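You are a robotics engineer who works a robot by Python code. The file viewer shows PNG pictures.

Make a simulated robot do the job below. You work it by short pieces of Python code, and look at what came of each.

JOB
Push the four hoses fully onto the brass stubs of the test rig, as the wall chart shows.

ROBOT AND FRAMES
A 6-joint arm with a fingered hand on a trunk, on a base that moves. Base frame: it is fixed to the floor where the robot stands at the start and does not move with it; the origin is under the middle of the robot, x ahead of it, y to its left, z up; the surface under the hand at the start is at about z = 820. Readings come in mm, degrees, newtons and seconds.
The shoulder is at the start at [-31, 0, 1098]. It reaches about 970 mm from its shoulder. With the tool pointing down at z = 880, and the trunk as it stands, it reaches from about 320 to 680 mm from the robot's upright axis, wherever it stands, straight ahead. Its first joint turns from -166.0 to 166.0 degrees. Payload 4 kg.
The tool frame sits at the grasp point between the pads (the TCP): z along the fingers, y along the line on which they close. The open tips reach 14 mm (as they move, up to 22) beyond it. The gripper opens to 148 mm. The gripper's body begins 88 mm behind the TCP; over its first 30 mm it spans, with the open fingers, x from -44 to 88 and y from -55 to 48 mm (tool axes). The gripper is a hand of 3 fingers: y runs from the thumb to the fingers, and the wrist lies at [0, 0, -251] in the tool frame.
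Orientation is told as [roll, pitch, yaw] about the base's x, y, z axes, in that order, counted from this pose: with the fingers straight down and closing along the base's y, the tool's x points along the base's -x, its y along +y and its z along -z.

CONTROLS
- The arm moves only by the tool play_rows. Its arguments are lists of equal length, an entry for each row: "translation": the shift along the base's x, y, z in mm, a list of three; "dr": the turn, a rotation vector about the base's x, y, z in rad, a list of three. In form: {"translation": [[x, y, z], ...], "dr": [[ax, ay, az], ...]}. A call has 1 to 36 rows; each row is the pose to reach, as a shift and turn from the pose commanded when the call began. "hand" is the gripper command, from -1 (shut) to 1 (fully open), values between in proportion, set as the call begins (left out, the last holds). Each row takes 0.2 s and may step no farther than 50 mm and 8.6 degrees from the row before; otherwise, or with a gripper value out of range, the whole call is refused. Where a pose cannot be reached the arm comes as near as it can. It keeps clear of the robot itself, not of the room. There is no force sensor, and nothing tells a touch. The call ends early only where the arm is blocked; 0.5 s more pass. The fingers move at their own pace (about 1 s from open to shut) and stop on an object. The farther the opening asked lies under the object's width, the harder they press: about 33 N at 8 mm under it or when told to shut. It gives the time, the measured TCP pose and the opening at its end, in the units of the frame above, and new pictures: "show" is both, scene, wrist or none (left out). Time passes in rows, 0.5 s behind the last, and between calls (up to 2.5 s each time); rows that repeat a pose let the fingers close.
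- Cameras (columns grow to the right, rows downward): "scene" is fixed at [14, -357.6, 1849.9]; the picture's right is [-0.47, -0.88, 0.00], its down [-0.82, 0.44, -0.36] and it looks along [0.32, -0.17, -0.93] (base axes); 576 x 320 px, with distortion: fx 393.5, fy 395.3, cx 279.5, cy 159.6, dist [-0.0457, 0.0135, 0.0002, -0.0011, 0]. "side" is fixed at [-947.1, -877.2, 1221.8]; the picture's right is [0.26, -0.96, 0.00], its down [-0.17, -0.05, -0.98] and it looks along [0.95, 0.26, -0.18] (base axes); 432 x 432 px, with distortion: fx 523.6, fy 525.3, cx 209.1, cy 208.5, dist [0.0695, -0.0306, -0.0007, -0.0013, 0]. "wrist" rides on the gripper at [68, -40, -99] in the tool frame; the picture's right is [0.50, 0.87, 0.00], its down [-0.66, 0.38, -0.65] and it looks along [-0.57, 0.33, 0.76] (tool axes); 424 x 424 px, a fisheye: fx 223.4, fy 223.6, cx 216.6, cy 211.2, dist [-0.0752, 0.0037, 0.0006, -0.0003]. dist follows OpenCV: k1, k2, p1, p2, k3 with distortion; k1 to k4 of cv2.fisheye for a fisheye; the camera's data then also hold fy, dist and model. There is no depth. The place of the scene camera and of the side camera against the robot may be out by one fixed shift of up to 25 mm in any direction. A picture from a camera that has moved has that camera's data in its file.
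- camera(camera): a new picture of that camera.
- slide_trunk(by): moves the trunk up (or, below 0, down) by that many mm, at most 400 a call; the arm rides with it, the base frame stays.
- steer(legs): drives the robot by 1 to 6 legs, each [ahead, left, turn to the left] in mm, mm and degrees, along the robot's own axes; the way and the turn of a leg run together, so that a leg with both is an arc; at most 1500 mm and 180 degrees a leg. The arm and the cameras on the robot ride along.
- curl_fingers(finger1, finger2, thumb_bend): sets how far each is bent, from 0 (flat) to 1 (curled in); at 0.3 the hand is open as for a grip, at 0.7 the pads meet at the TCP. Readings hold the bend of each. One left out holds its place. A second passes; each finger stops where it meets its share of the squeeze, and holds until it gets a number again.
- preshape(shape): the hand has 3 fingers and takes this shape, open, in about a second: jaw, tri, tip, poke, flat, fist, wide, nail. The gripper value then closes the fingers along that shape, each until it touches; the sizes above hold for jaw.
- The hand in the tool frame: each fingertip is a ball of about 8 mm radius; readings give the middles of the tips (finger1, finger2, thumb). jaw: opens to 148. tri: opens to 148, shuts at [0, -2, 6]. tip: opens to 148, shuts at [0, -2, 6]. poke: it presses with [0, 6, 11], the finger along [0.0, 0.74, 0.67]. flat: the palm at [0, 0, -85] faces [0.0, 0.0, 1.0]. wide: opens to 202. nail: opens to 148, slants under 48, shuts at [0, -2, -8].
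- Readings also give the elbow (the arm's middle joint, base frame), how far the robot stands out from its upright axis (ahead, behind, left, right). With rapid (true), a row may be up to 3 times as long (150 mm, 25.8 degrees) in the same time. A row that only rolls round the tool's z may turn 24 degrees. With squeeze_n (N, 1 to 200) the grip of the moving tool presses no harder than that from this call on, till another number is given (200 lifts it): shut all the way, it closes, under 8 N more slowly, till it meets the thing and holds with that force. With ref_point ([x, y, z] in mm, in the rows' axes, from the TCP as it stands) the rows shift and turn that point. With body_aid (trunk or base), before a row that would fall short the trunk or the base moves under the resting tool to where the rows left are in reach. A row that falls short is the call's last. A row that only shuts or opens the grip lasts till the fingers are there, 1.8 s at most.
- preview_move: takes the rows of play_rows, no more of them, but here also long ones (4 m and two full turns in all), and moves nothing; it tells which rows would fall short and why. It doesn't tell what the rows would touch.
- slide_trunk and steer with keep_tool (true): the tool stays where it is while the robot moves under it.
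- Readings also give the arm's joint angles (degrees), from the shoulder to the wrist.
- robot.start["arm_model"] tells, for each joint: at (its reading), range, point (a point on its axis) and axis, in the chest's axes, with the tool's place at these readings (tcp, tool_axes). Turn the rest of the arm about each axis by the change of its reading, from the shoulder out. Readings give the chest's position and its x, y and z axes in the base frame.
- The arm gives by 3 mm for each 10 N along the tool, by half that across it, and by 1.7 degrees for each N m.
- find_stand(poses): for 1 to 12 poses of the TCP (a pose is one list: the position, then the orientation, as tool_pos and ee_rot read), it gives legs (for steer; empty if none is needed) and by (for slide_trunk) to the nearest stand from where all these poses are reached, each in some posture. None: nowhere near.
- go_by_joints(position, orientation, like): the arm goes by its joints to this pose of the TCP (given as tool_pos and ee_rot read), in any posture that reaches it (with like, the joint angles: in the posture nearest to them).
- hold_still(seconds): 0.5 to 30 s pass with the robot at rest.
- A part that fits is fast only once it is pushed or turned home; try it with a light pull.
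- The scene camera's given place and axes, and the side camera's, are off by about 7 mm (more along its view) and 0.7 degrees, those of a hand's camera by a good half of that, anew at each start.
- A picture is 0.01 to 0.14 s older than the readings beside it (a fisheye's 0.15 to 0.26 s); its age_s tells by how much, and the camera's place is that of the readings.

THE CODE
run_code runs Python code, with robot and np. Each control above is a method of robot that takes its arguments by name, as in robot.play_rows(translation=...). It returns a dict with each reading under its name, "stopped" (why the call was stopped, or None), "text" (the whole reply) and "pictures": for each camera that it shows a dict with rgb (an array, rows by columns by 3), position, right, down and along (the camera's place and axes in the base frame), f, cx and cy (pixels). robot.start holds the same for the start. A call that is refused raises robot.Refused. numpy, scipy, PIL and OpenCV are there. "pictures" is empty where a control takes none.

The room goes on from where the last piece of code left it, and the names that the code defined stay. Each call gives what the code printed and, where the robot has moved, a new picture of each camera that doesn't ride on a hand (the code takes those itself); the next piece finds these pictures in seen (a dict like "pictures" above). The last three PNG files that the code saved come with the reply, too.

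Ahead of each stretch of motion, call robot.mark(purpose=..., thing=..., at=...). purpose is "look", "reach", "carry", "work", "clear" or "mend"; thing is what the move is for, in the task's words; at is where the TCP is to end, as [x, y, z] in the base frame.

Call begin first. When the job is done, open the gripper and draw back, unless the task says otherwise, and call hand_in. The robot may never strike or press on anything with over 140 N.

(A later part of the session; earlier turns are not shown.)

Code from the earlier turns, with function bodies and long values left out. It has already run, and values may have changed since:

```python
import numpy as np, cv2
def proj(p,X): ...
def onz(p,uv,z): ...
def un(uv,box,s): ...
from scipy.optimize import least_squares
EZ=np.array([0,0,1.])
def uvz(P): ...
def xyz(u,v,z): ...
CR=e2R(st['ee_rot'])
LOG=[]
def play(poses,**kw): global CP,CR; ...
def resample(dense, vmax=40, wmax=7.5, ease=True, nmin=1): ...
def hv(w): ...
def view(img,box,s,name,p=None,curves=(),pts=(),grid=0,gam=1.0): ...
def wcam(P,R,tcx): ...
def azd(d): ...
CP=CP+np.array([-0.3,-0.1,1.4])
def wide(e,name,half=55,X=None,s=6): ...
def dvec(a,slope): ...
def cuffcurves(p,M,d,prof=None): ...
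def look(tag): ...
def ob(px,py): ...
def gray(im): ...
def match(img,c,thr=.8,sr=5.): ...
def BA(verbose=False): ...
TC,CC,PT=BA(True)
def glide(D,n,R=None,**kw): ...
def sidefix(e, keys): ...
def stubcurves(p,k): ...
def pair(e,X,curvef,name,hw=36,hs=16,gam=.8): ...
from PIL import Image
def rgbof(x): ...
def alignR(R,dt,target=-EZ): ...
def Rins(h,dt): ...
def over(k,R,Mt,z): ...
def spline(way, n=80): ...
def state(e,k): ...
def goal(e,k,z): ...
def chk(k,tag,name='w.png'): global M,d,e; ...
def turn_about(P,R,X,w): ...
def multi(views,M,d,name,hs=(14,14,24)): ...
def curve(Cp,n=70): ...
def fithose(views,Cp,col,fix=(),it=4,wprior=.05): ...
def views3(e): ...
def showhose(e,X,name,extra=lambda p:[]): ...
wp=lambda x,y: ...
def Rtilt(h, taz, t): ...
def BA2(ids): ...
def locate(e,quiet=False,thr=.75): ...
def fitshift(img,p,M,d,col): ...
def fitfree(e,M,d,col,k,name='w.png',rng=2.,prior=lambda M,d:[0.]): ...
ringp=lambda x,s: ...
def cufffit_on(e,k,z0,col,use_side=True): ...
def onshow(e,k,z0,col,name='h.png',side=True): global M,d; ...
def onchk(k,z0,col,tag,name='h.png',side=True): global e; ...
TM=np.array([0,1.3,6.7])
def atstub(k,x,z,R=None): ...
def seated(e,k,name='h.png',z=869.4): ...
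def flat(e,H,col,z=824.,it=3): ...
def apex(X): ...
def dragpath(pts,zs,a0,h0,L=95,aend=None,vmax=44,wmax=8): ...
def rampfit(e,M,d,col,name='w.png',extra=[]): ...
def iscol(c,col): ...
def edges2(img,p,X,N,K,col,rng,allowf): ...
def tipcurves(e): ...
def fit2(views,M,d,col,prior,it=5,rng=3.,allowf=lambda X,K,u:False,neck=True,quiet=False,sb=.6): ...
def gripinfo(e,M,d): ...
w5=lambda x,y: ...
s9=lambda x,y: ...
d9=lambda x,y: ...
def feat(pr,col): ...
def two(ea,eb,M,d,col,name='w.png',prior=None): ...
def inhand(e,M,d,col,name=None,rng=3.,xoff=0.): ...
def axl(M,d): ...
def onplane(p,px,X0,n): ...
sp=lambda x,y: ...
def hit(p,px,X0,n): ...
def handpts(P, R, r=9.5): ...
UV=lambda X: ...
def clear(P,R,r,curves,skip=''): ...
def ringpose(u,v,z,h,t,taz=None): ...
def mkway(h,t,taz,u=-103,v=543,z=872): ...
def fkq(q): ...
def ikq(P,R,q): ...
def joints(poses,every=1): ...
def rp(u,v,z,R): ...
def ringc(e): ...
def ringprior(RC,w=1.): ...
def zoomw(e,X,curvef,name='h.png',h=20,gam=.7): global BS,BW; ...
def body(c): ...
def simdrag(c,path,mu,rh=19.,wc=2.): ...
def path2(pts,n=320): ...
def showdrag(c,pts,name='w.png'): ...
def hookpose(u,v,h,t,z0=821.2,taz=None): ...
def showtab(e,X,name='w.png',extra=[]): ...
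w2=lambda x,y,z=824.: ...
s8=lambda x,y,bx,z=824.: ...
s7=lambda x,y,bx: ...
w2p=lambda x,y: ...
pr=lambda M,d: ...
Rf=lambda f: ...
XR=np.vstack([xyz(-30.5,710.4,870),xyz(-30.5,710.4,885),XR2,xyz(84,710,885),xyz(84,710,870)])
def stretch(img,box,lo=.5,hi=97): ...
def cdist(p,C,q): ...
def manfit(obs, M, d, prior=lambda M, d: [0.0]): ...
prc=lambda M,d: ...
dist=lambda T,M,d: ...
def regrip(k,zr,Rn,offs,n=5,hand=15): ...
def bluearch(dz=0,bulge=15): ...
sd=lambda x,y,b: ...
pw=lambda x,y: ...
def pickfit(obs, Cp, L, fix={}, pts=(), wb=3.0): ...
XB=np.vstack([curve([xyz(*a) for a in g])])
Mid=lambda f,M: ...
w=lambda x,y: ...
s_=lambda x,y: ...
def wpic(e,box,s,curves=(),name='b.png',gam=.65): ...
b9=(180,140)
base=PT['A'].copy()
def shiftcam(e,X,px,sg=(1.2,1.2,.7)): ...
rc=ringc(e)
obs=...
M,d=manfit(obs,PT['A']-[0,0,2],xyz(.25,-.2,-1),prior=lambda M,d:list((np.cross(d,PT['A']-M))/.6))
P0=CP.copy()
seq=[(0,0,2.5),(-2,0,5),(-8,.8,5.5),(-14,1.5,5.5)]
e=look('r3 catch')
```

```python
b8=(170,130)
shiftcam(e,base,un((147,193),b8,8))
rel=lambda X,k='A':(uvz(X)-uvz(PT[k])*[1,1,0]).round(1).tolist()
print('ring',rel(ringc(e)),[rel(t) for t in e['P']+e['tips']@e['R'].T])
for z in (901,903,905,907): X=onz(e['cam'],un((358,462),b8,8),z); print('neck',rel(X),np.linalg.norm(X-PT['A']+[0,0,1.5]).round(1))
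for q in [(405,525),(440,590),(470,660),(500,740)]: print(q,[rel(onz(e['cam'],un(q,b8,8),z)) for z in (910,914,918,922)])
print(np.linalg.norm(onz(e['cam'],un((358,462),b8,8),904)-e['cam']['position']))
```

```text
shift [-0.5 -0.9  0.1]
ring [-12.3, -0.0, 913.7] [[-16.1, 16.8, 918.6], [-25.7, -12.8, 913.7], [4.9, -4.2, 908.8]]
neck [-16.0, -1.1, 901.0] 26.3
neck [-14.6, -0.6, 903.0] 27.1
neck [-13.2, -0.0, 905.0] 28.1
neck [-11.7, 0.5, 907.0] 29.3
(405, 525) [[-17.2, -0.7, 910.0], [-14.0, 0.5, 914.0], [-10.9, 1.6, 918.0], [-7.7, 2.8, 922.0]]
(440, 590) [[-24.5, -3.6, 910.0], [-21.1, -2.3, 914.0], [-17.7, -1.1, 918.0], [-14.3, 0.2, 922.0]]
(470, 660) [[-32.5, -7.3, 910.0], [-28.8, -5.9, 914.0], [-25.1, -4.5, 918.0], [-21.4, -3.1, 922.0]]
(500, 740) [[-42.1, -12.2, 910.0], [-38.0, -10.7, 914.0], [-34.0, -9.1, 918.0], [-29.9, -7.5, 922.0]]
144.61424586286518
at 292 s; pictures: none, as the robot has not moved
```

```python
P0=CP.copy()
r=play([(P0+xyz(-3,0,.5),CR),(P0+xyz(-5.5,0,.5),CR)])
r=play([(CP,CR)],hand=hv(8))
P1=CP.copy(); seq=[(3,0,.3),(9,0,.3),(15,0,-.5),(19,.3,-2),(20,.3,-3.5)]
r=play([(P1+xyz(*a),CR) for a in seq]+[(P1+xyz(*seq[-1]),CR)]*2)
e=look('r3 up'); locate(e); print('ring-stub',rel(ringc(e)))
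wpic(e,(170,130,270,260),8,stubcurves(e['cam'],'A'))
wide(e,'a.png',15,xyz(80,710,900),24)
```

```text
t=292.6 stop=None pos=[ 424.3 -574.   919.5] err=[-0. -0. -0.] rot_err=[ 0.2 -0.   0.2] q=[47.6 55.5  0.  48.8 -8.9 59.3 90.9] w=19.9 bend=[0.64, 0.64, 0.65] tips=[[15.6, 8.2, 6.0], [-15.9, 9.1, 5.8], [-0.1, -18.9, 6.3]] chest=[-60.1, -0.1, 1102.8]
t=293.5 stop=None pos=[ 424.  -574.2  919.9] err=[-0.3 -0.2  0.4] rot_err=[ 0.2 -0.   0.2] q=[47.7 55.4  0.  48.8 -8.9 59.3 90.9] w=7.5 bend=[0.68, 0.68, 0.68] tips=[[9.0, 6.3, 5.5], [-9.7, 6.3, 5.9], [0.0, -12.1, 6.0]] chest=[-60.2, -0.1, 1102.8]
t=295.1 stop=None pos=[ 442.  -562.4  916.4] err=[0.4 1.5 0.4] rot_err=[ 0.2 -0.   0.2] q=[46.  56.6  0.  46.9 -9.4 60.3 92.6] w=7.6 bend=[0.68, 0.68, 0.68] tips=[[9.0, 6.3, 5.5], [-11.8, 6.1, 6.0], [0.0, -12.1, 6.0]] chest=[-60.2, -0.0, 1102.8]
snap 151 r3 up cam in tool [ 68.8 -37.2 -98. ]
locate [] shift [0.0, 0.0, 0.0, 0.0, 0.0, 0.0] res None vs cmd [-0.1 -1.4  0.1]
ring-stub [1.5, 0.0, 910.5]
(170, 130, 270, 260) 8
S box (260, 105) s 24
D box (217, 212) s 24
at 295 s; pictures: scene, side, b.png, a.png
```

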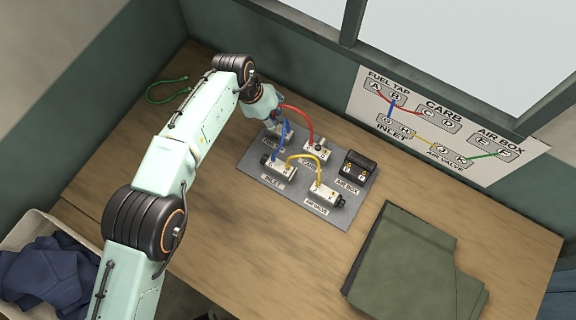

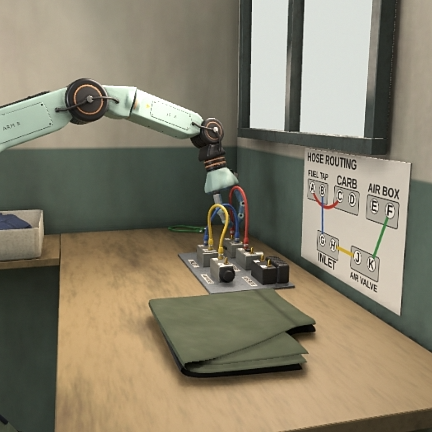

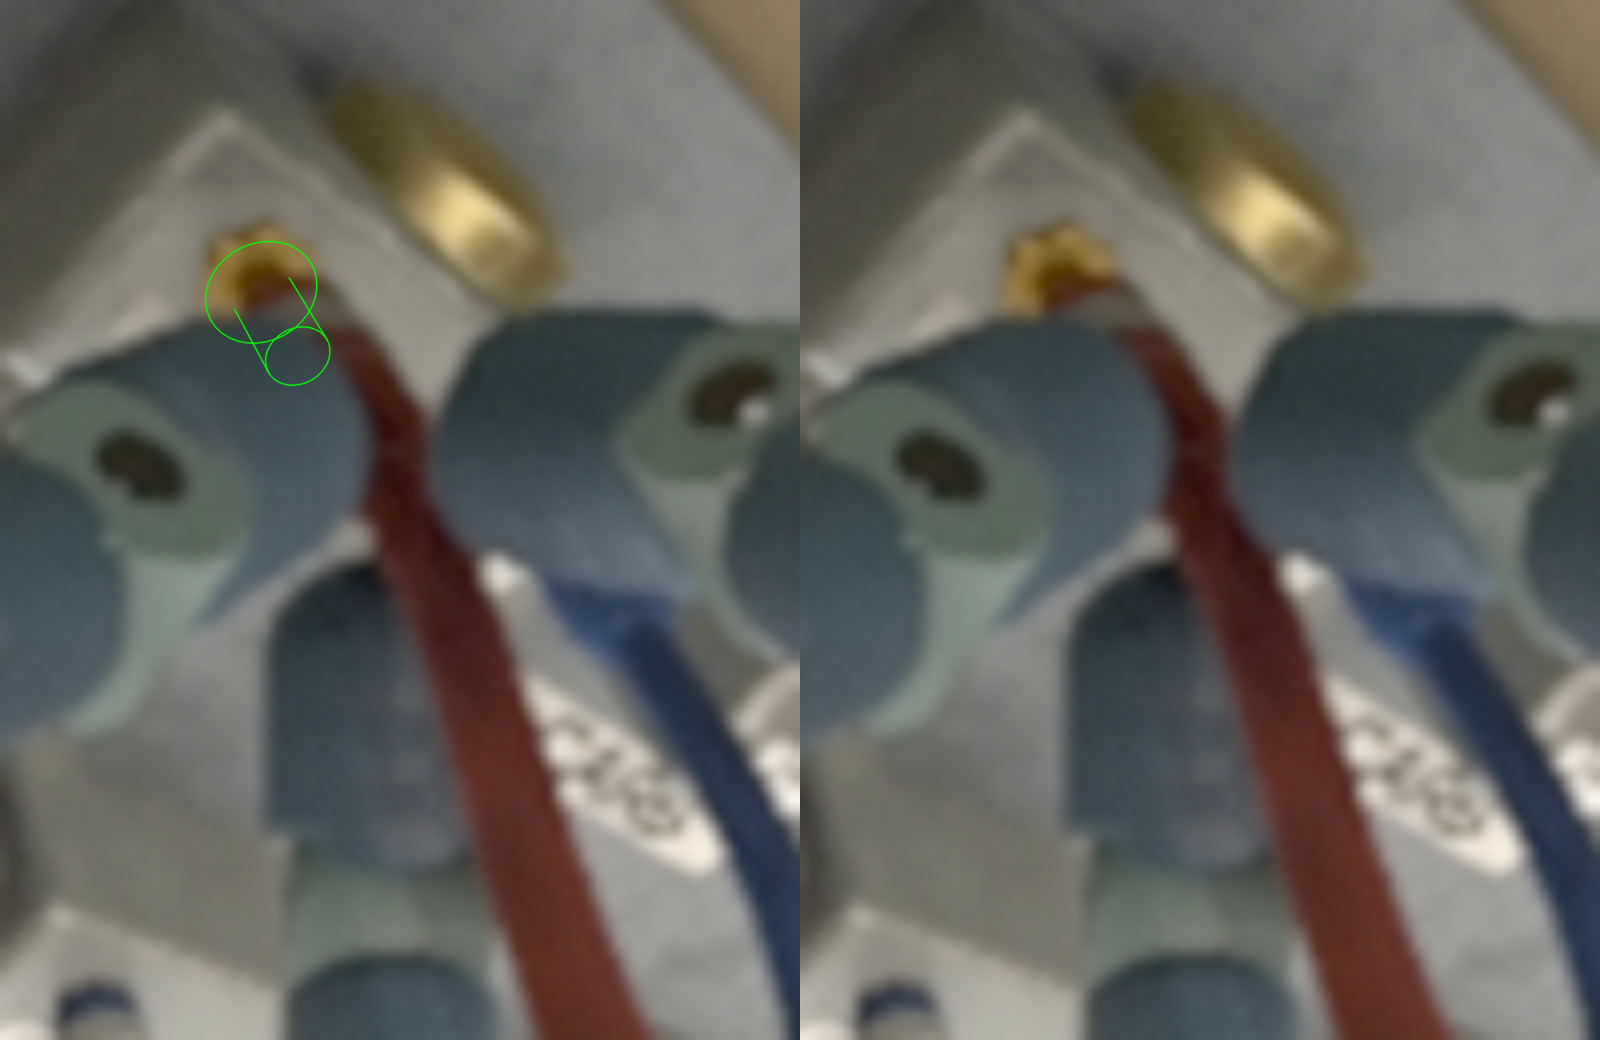

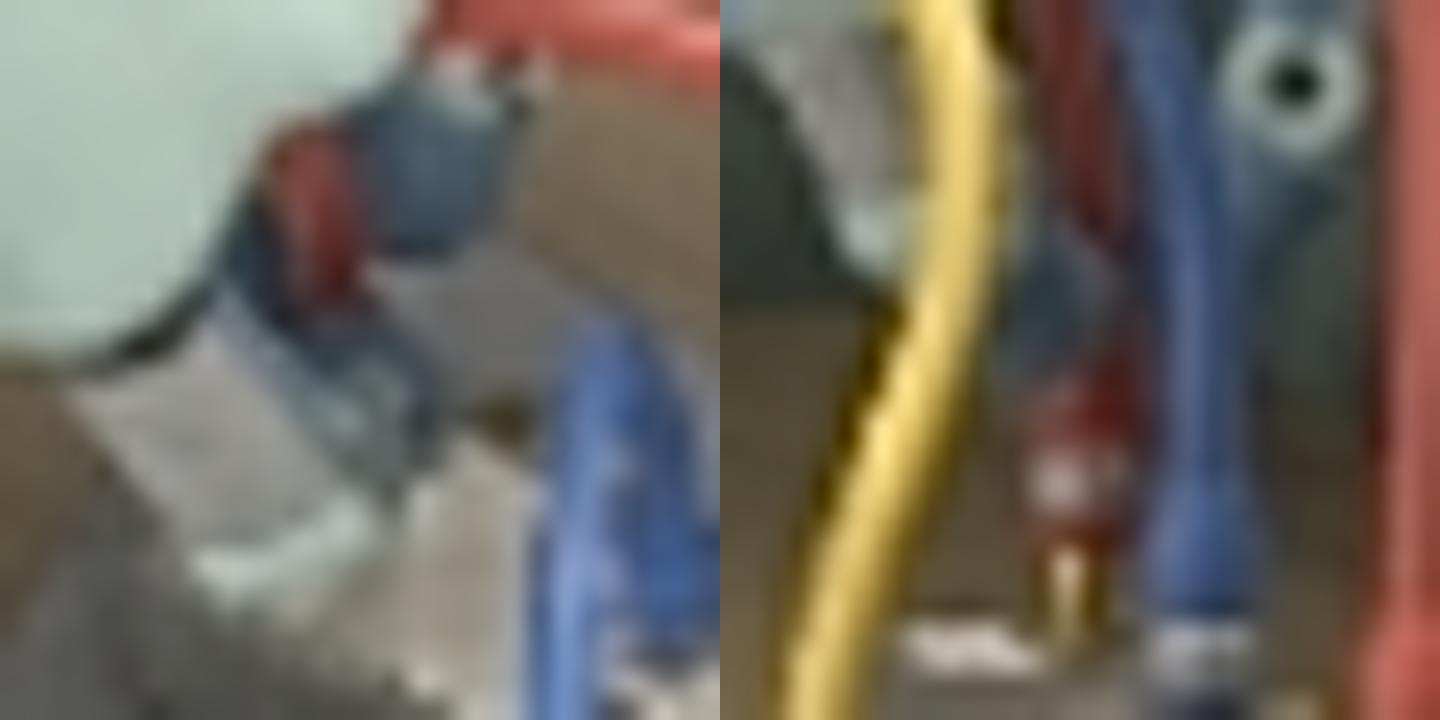

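```python
robot.mark(purpose='work',thing='press red hose home on stub A',at=(CP-[0,0,24]).round(0).tolist())
r=play([(CP+xyz(-.5,-.5,-2),CR)],hand=-1,squeeze_n=200)
r=play([(CP,CR)])
P1=CP.copy(); seq=[-3,-8,-13,-18,-21,-23]
r=play([(P1+xyz(0,0,a),CR) for a in seq]+[(P1+xyz(0,0,seq[-1]),CR)]*2)
e=look('r3 push'); locate(e); print('ring-stub',rel(ringc(e)),rel(CP+CR@TM))
seated(e,'A')
```

```text
t=295.8 stop=None pos=[ 441.9 -562.4  916.1] err=[1.  1.3 2.1] rot_err=[ 0.1 -0.   0.2] q=[46.  56.6  0.  47.  -9.4 60.1 92.7] w=0.1 bend=[0.67, 0.67, 0.7] tips=[[10.1, 6.0, 5.9], [-9.7, 5.8, 6.8], [-0.5, -7.1, 7.3]] chest=[-60.4, 0.1, 1102.8]
t=296.5 stop=None pos=[ 441.6 -562.9  914.9] err=[0.7 0.8 0.9] rot_err=[0.2 0.1 0.2] q=[46.  56.6  0.  47.  -9.4 60.1 92.7] w=0.1 bend=[0.68, 0.67, 0.7] tips=[[9.3, 4.7, 7.1], [-10.2, 6.9, 6.9], [0.2, -5.0, 6.8]] chest=[-60.3, 0.1, 1102.7]
t=298.2 stop=None pos=[ 444.5 -562.3  902.7] err=[ 3.6  1.4 11.7] rot_err=[-0.4 -0.1  0.2] q=[45.6 57.2  0.  48.2 -9.9 57.9 93.6] w=0.1 bend=[0.69, 0.68, 0.7] tips=[[9.3, 6.1, 6.1], [-10.2, 6.9, 6.9], [-0.4, -5.4, 5.7]] chest=[-62.8, 1.7, 1102.8]
snap 152 r3 push cam in tool [ 65.8 -37.3 -99.7]
locate ['l4'] shift [-0.08, -0.48, 0.29, -0.01, 0.01, 0.01] res 0.1 vs cmd [ 2.1 -1.5 12.1]
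ring-stub [0.8, 0.4, 897.8] [-0.1, 2.1, 885.0]
toolpose vs cmd [ 2.4 -0.8 11.8] tips-stub [[0.2, 10.3, 900.6], [-6.1, -7.7, 896.6], [8.4, -1.5, 896.3]]
at 298 s; pictures: scene, side, h.png
```

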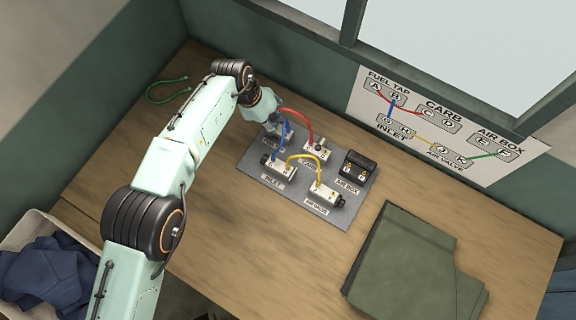

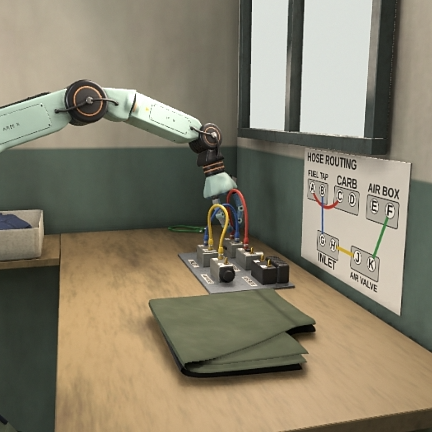

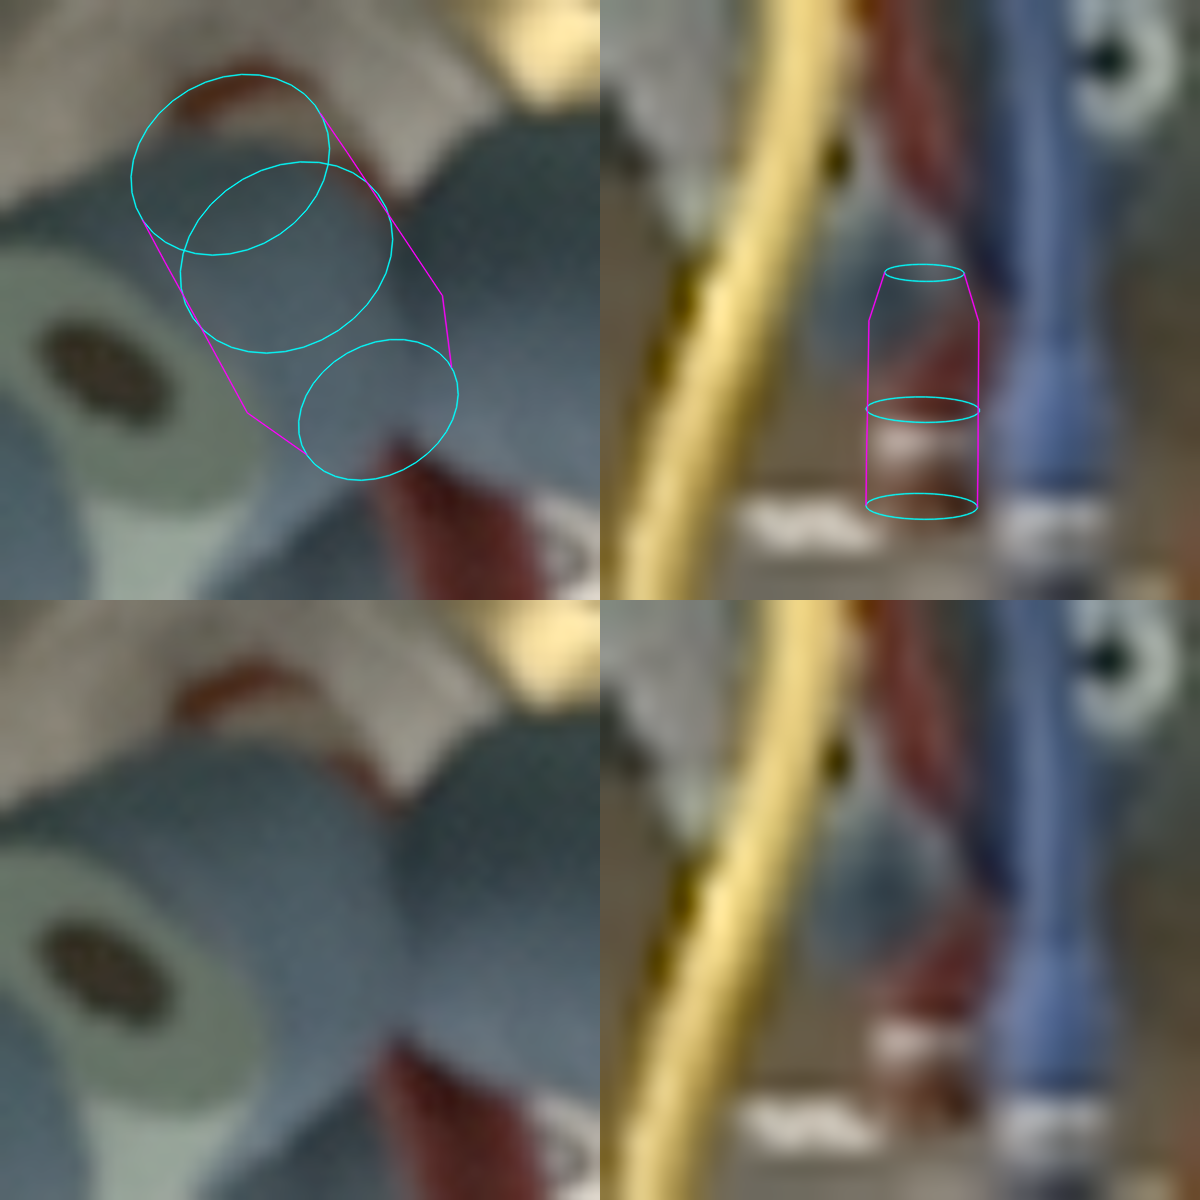

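```python
P1=CP.copy(); seq=[4,10,14,17,18.5]
r=play([(P1+xyz(0,-.5,a),CR) for a in seq]+[(P1+xyz(0,-.5,seq[-1]),CR)]*2)
e=look('r3 pull'); locate(e); print('ring-stub',rel(ringc(e)),rel(CP+CR@TM))
seated(e,'A')
u=proj(CC['D'],PT['A']); bx=(int(u[0])-8,int(u[1])-10,int(u[0])+12,int(u[1])+8)
Image.fromarray(np.hstack([view(LOG[i]['D']['rgb'],bx,20,None,gam=.7) for i in (65,66,152,153) if 'D' in LOG[i]])).save('a.png')
```

```text
t=300.1 stop=None pos=[ 442.7 -563.3  909.7] err=[ 2.  -0.   0.2] rot_err=[0.2 0.1 0.3] q=[45.9 57.   0.  47.3 -9.4 59.6 92.8] w=0.1 bend=[0.69, 0.68, 0.7] tips=[[8.8, 4.0, 7.1], [-10.0, 5.7, 6.9], [0.1, -6.8, 6.7]] chest=[-60.3, 0.0, 1103.2]
snap 153 r3 pull cam in tool [ 68.  -39.1 -98. ]
locate [] shift [0.0, 0.0, 0.0, 0.0, 0.0, 0.0] res None vs cmd [ 1.4 -0.5 -0.5]
ring-stub [1.5, 0.8, 902.7] [-0.1, 1.6, 903.5]
toolpose vs cmd [ 1.4  0.6 -0.5] tips-stub [[1.1, 10.1, 904.8], [-5.7, -7.4, 902.2], [8.9, -0.7, 901.0]]
at 300 s; pictures: scene, side, h.png, a.png
```

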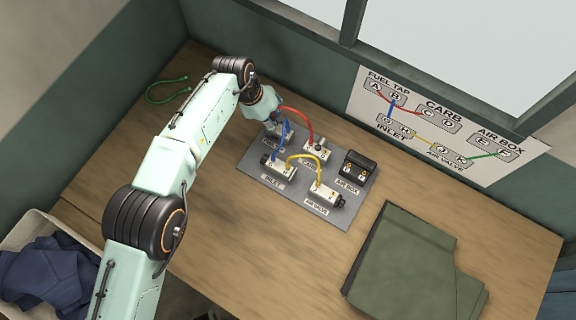

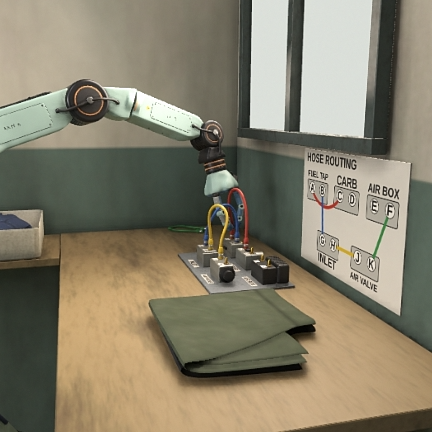

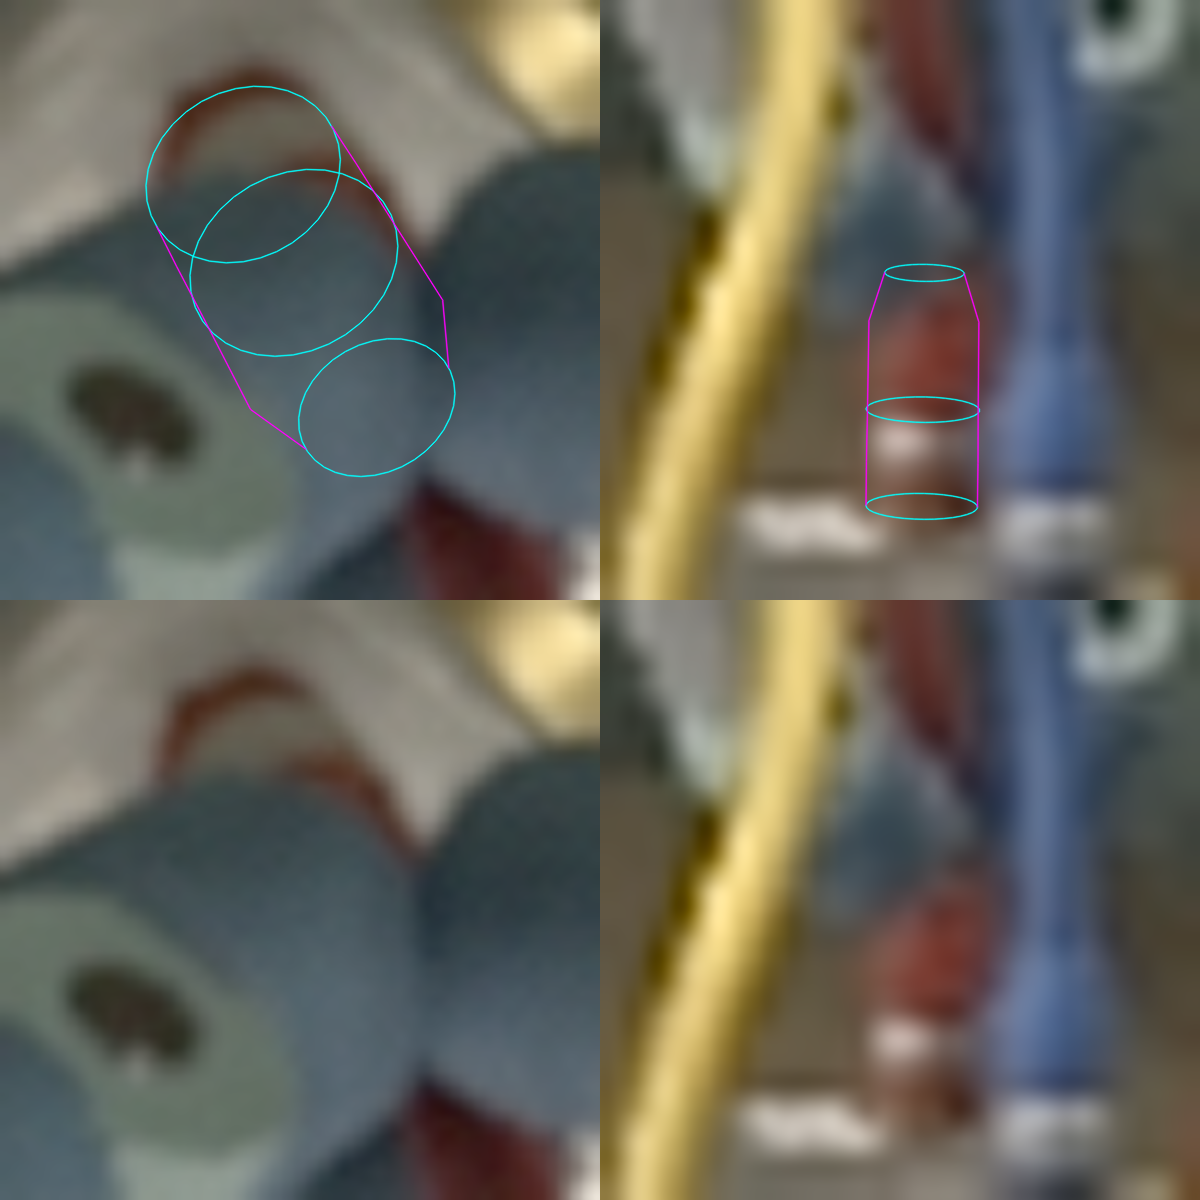

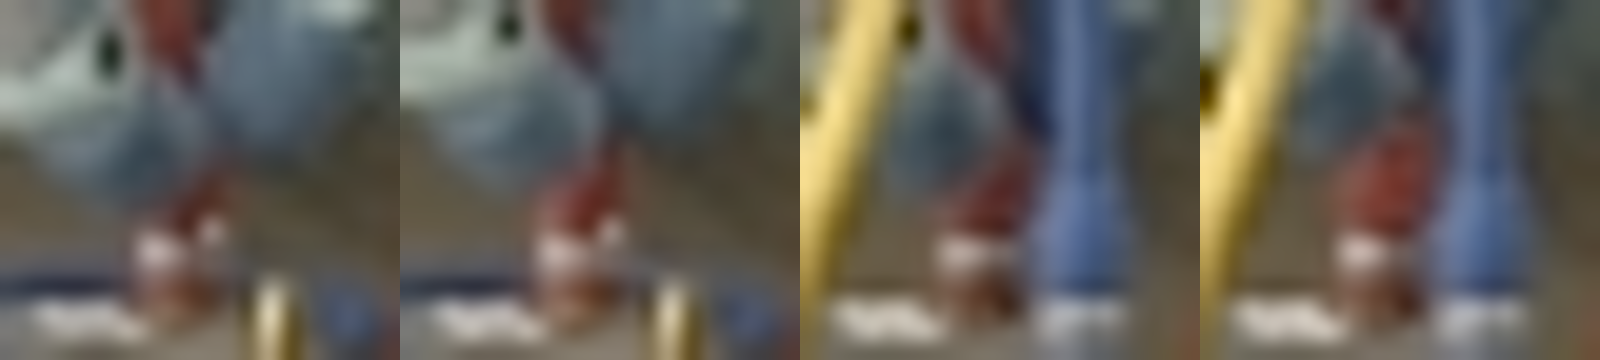

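```python
def crop(x,k,h=22,s=9,z=869.4,gam=.55,ov=True):
    if 'cam' not in x: locate(x,True)
    Ms=PT[k].copy(); Ms[2]=z
    u=proj(x['cam'],Ms+[0,0,7]); box=(int(u[0])-h,int(u[1])-h,int(u[0])+h,int(u[1])+h)
    return cv2.resize(view(x['p']['rgb'],box,s,None,x['cam'],cuffcurves(x['cam'],Ms,-EZ) if ov else [],gam=gam),(396,396))
top=np.hstack([crop(LOG[i],k,ov=False) for i,k in ((65,'A'),(66,'A'),(152,'A'),(153,'A'))])
mid=np.hstack([crop(LOG[i],k,ov=False) for i,k in ((53,'C'),(96,'J'),(107,'H'),(132,'G'))])
bot=np.hstack([crop(LOG[i],k,ov=False) for i,k in ((140,'B'),(133,'G'),(139,'A'),(140,'A'))])
Image.fromarray(np.vstack([top,mid,bot])).save('a.png')
```

```text
at 300 s; pictures: a.png
```

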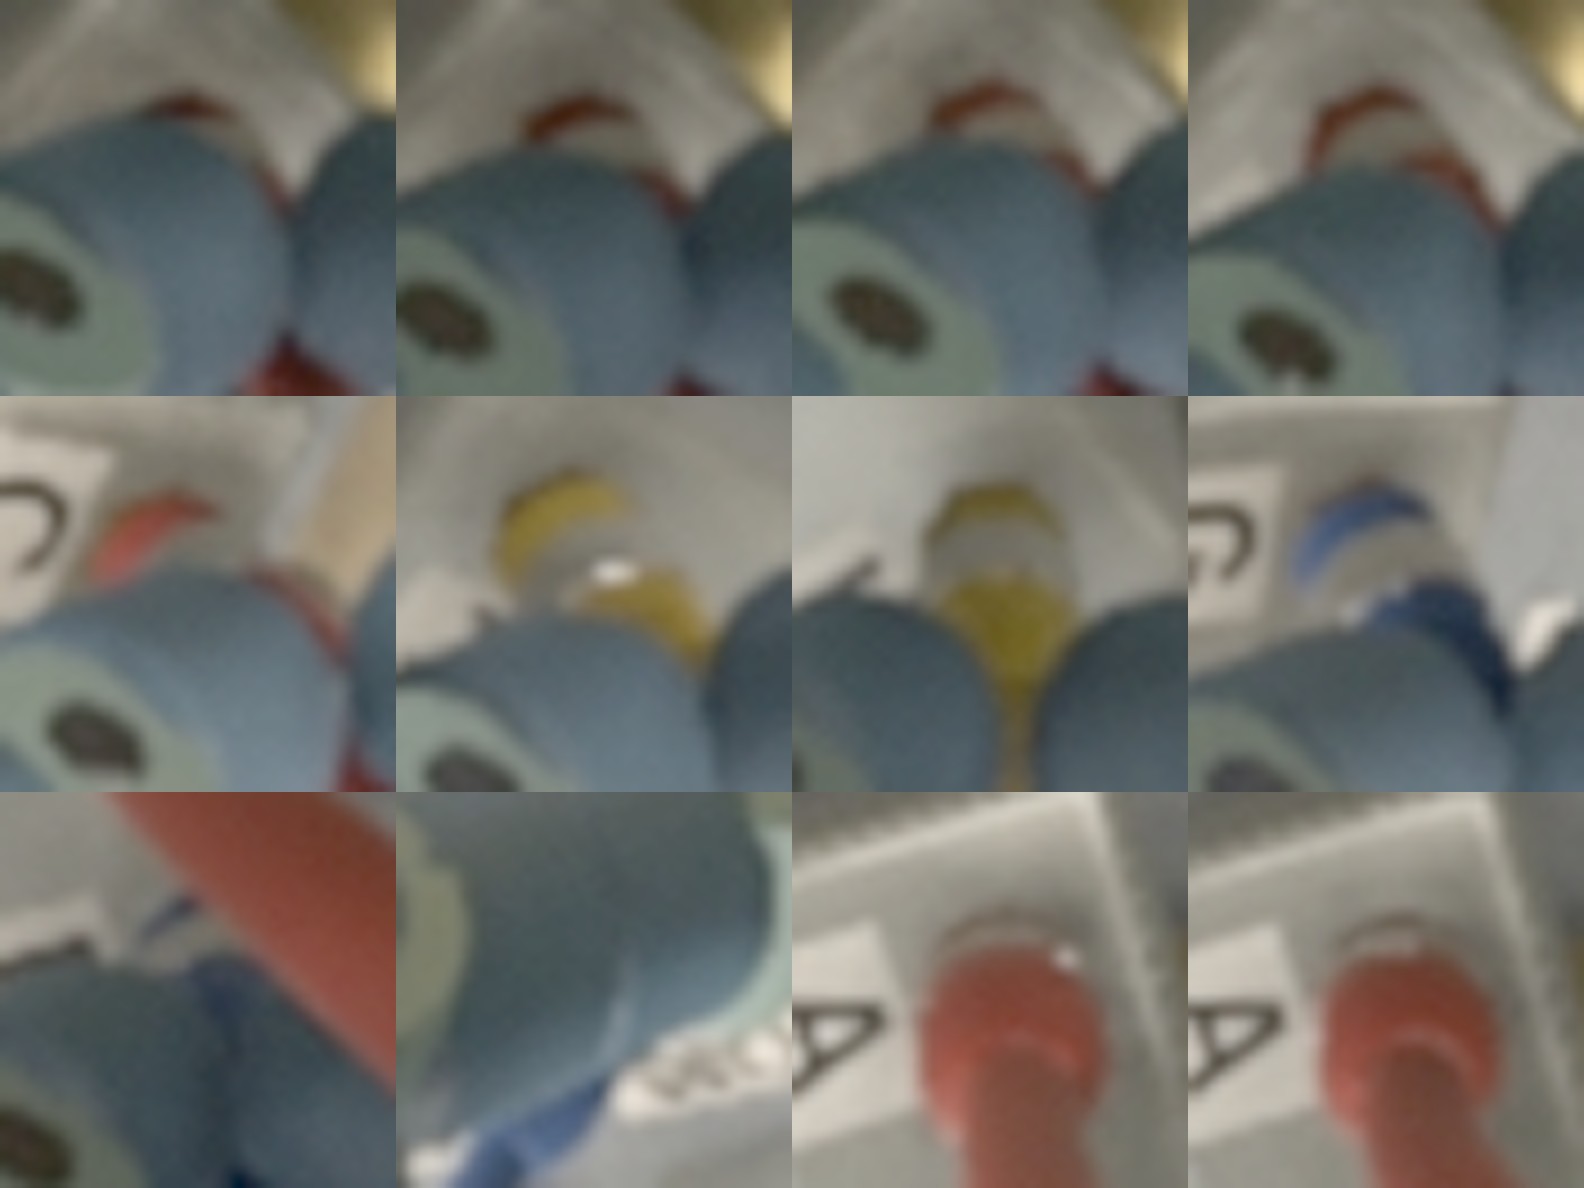

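```python
for i,x in list(enumerate(LOG))[18:40]:
    R=x['CR']; z=R[:,2]
    print(i,x['tag'],uvz(x['CP']+R@TM).round(0).tolist(),'h %.0f'%azd(-R[:,1]),'tilt %.0f'%np.degrees(np.arccos(min(1,-z[2]))))
ims=[]
for i in (109,115,116,119,72,88):
    ims.append(cv2.resize(LOG[i]['p']['rgb'],(530,530),interpolation=cv2.INTER_CUBIC))
Image.fromarray(np.vstack([np.hstack(ims[:3]),np.hstack(ims[3:])])).save('a.png')
showdrag('g',[(437,648),(432,605),(408,560),(350,518),(270,497),(175,492)])
```

```text
18 nail down [228.0, 410.0, 815.0] h 4 tilt 0
19 nail shut [228.0, 410.0, 814.0] h 4 tilt 0
20 nail lift [228.0, 410.0, 852.0] h 4 tilt 0
21 over cloth [-373.0, 475.0, 859.0] h 31 tilt 0
22 on cloth [-380.0, 475.0, 842.0] h 31 tilt 0
23 released [-366.0, 470.0, 898.0] h 31 tilt 0
24 pre r1 [-245.0, 447.0, 870.0] h 26 tilt 23
25 at r1 [-241.0, 448.0, 832.0] h 30 tilt 11
26 grip r1 [-241.0, 447.0, 831.0] h 30 tilt 11
27 lift3 r1 [-231.0, 447.0, 881.0] h 30 tilt 11
28 wedge r1 [-231.0, 447.0, 881.0] h 30 tilt 11
29 carry r1 [-40.0, 564.0, 1004.0] h 121 tilt 25
30 over A [8.0, 695.0, 1011.0] h 135 tilt 38
31 free over A [32.0, 741.0, 993.0] h 135 tilt 38
32 free over A 2 [32.0, 741.0, 993.0] h 135 tilt 38
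33 free over A 3 [31.0, 746.0, 994.0] h 135 tilt 38
34 free on A [29.0, 746.0, 978.0] h 135 tilt 38
35 free on A 2 [22.0, 739.0, 985.0] h 135 tilt 38
36 free on A 3 [12.0, 730.0, 987.0] h 135 tilt 38
37 free on A 4 [3.0, 722.0, 987.0] h 135 tilt 38
38 resume [3.0, 722.0, 987.0] h 135 tilt 38
39 hoverC [-31.0, 709.0, 908.0] h 116 tilt 29
0.1 apex [159. 477. 824.] az 6 min u 156
0.4 apex [176. 445. 824.] az -40 min u 154
1.0 apex [170. 441. 824.] az -36 min u 150
at 300 s; pictures: a.png, w.png
```

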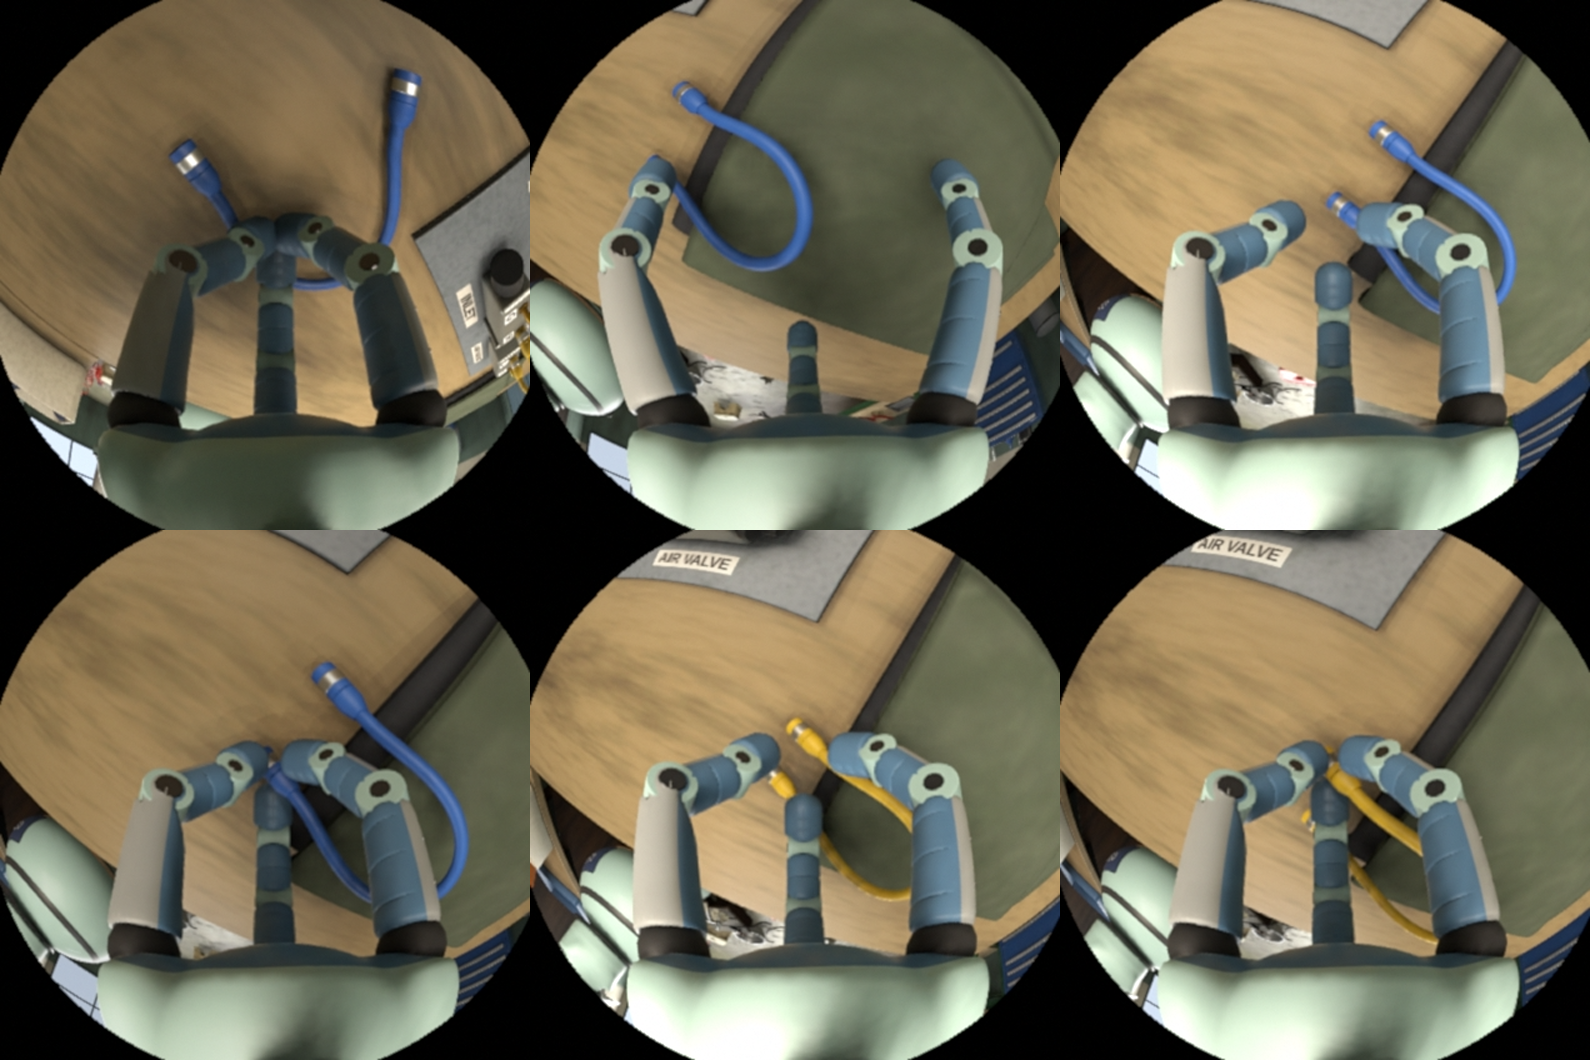

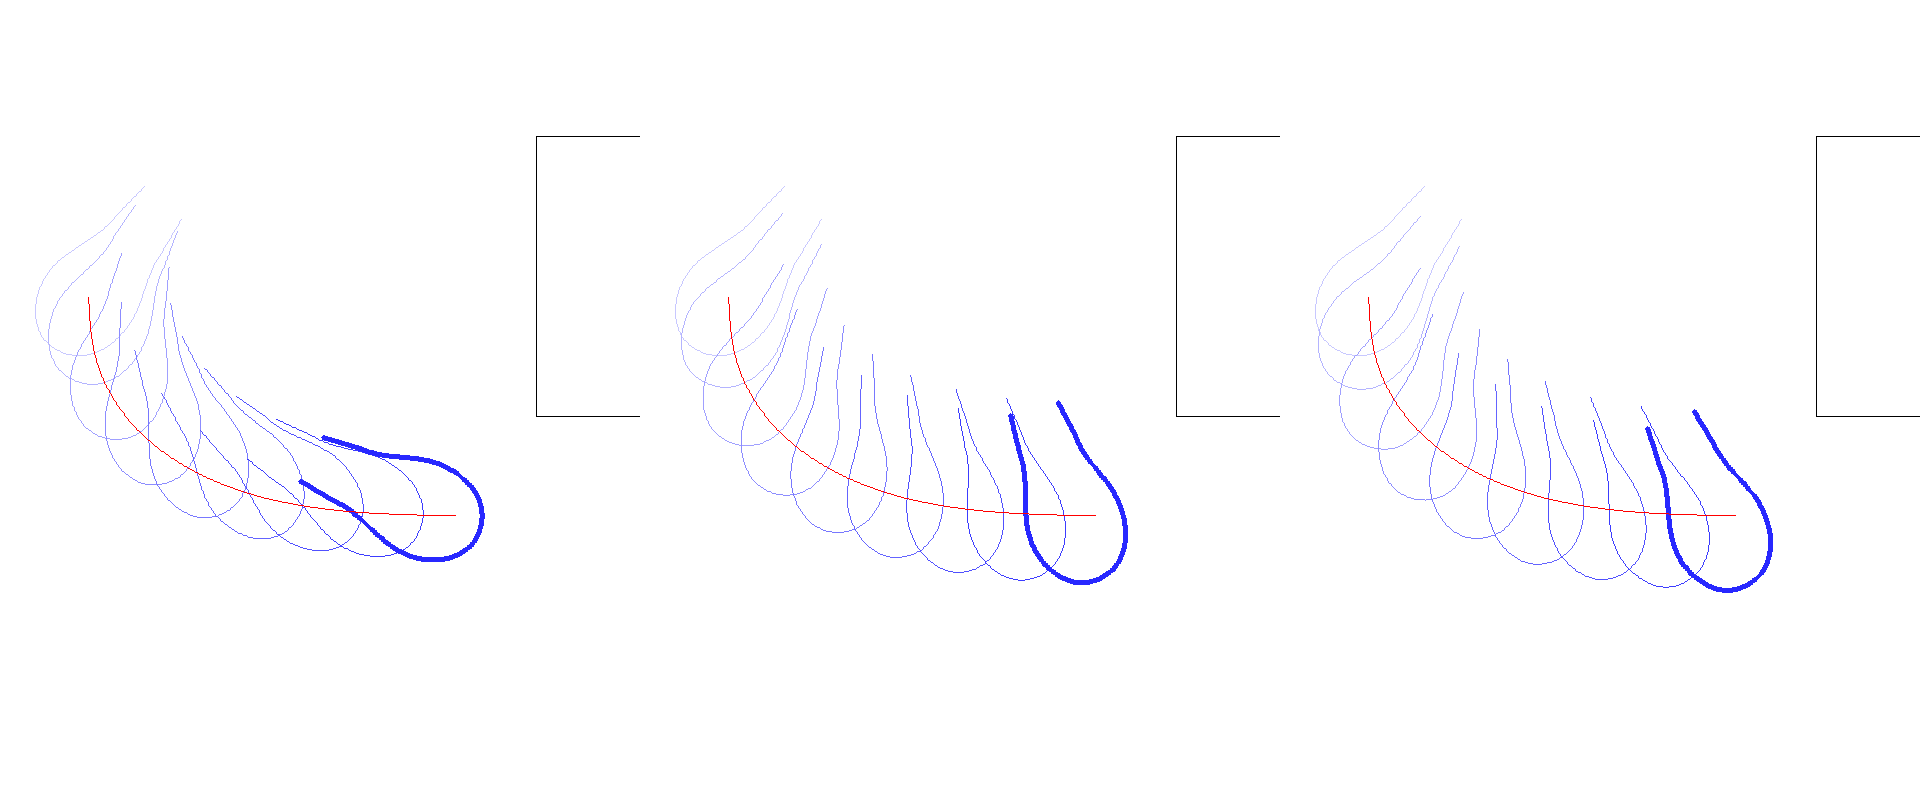

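```python
way=[(CP,CR),ringpose(100,708.5,905,45,18.5,82),ringpose(135,700,912,40,20,92)]
ps=resample(spline(way,60),vmax=18,wmax=6)
print([clear(P,R,18.5,{'b':XB,'r':XR},'A') for P,R in ps])
robot.mark(purpose='clear',thing='red hose on stub A',at=ps[-1][0].round(0).tolist())
r=play([(CP+[0,0,-.5],CR)]+ps+[ps[-1]],hand=hv(28))
e=look('r3 out'); locate(e)
Image.fromarray(view(e['p']['rgb'],(150,130,350,350),5,None,gam=.65)).save('b.png')
wide(e,'a.png',40,xyz(0,670,920),9)
```

```text
[{'b': (27, 'f21'), 'r': (0, 'palm'), 'rig': (25, 'th0', 'tap')}, {'b': (39, 'f22'), 'r': (4, 'f20'), 'rig': (28, 'f20', 'tA')}, {'b': (55, 'f22'), 'r': (17, 'f20'), 'rig': (32, 'f20', 'tap')}, {'b': (66, 'f22'), 'r': (28, 'f20'), 'rig': (37, 'f20', 'tap')}, {'b': (72, 'f22'), 'r': (34, 'f11'), 'rig': (41, 'f20', 'tap')}]
t=302.3 stop=None pos=[ 477.8 -525.9  917.3] err=[-0.3  0.7 -0.7] rot_err=[-0.1 -0.1 -0.1] q=[ 41.8  52.2   0.   55.4 -11.   52.5 105.1] w=28.7 bend=[0.62, 0.62, 0.62] tips=[[18.6, 11.2, 6.0], [-18.7, 10.6, 6.1], [-0.4, -22.8, 6.2]] chest=[-60.4, -0.1, 1103.2]
snap 154 r3 out cam in tool [ 69.  -39.4 -98. ]
locate ['tA', 'l1', 'l2', 'l3'] shift [-1.36, -1.08, 1.59, -0.01, 0.05, 0.03] res 0.6 vs cmd [-1.6 -1.1  0.4]
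S box (253, 104) s 9
D box (187, 187) s 9
at 302 s; pictures: scene, side, b.png, a.png
```

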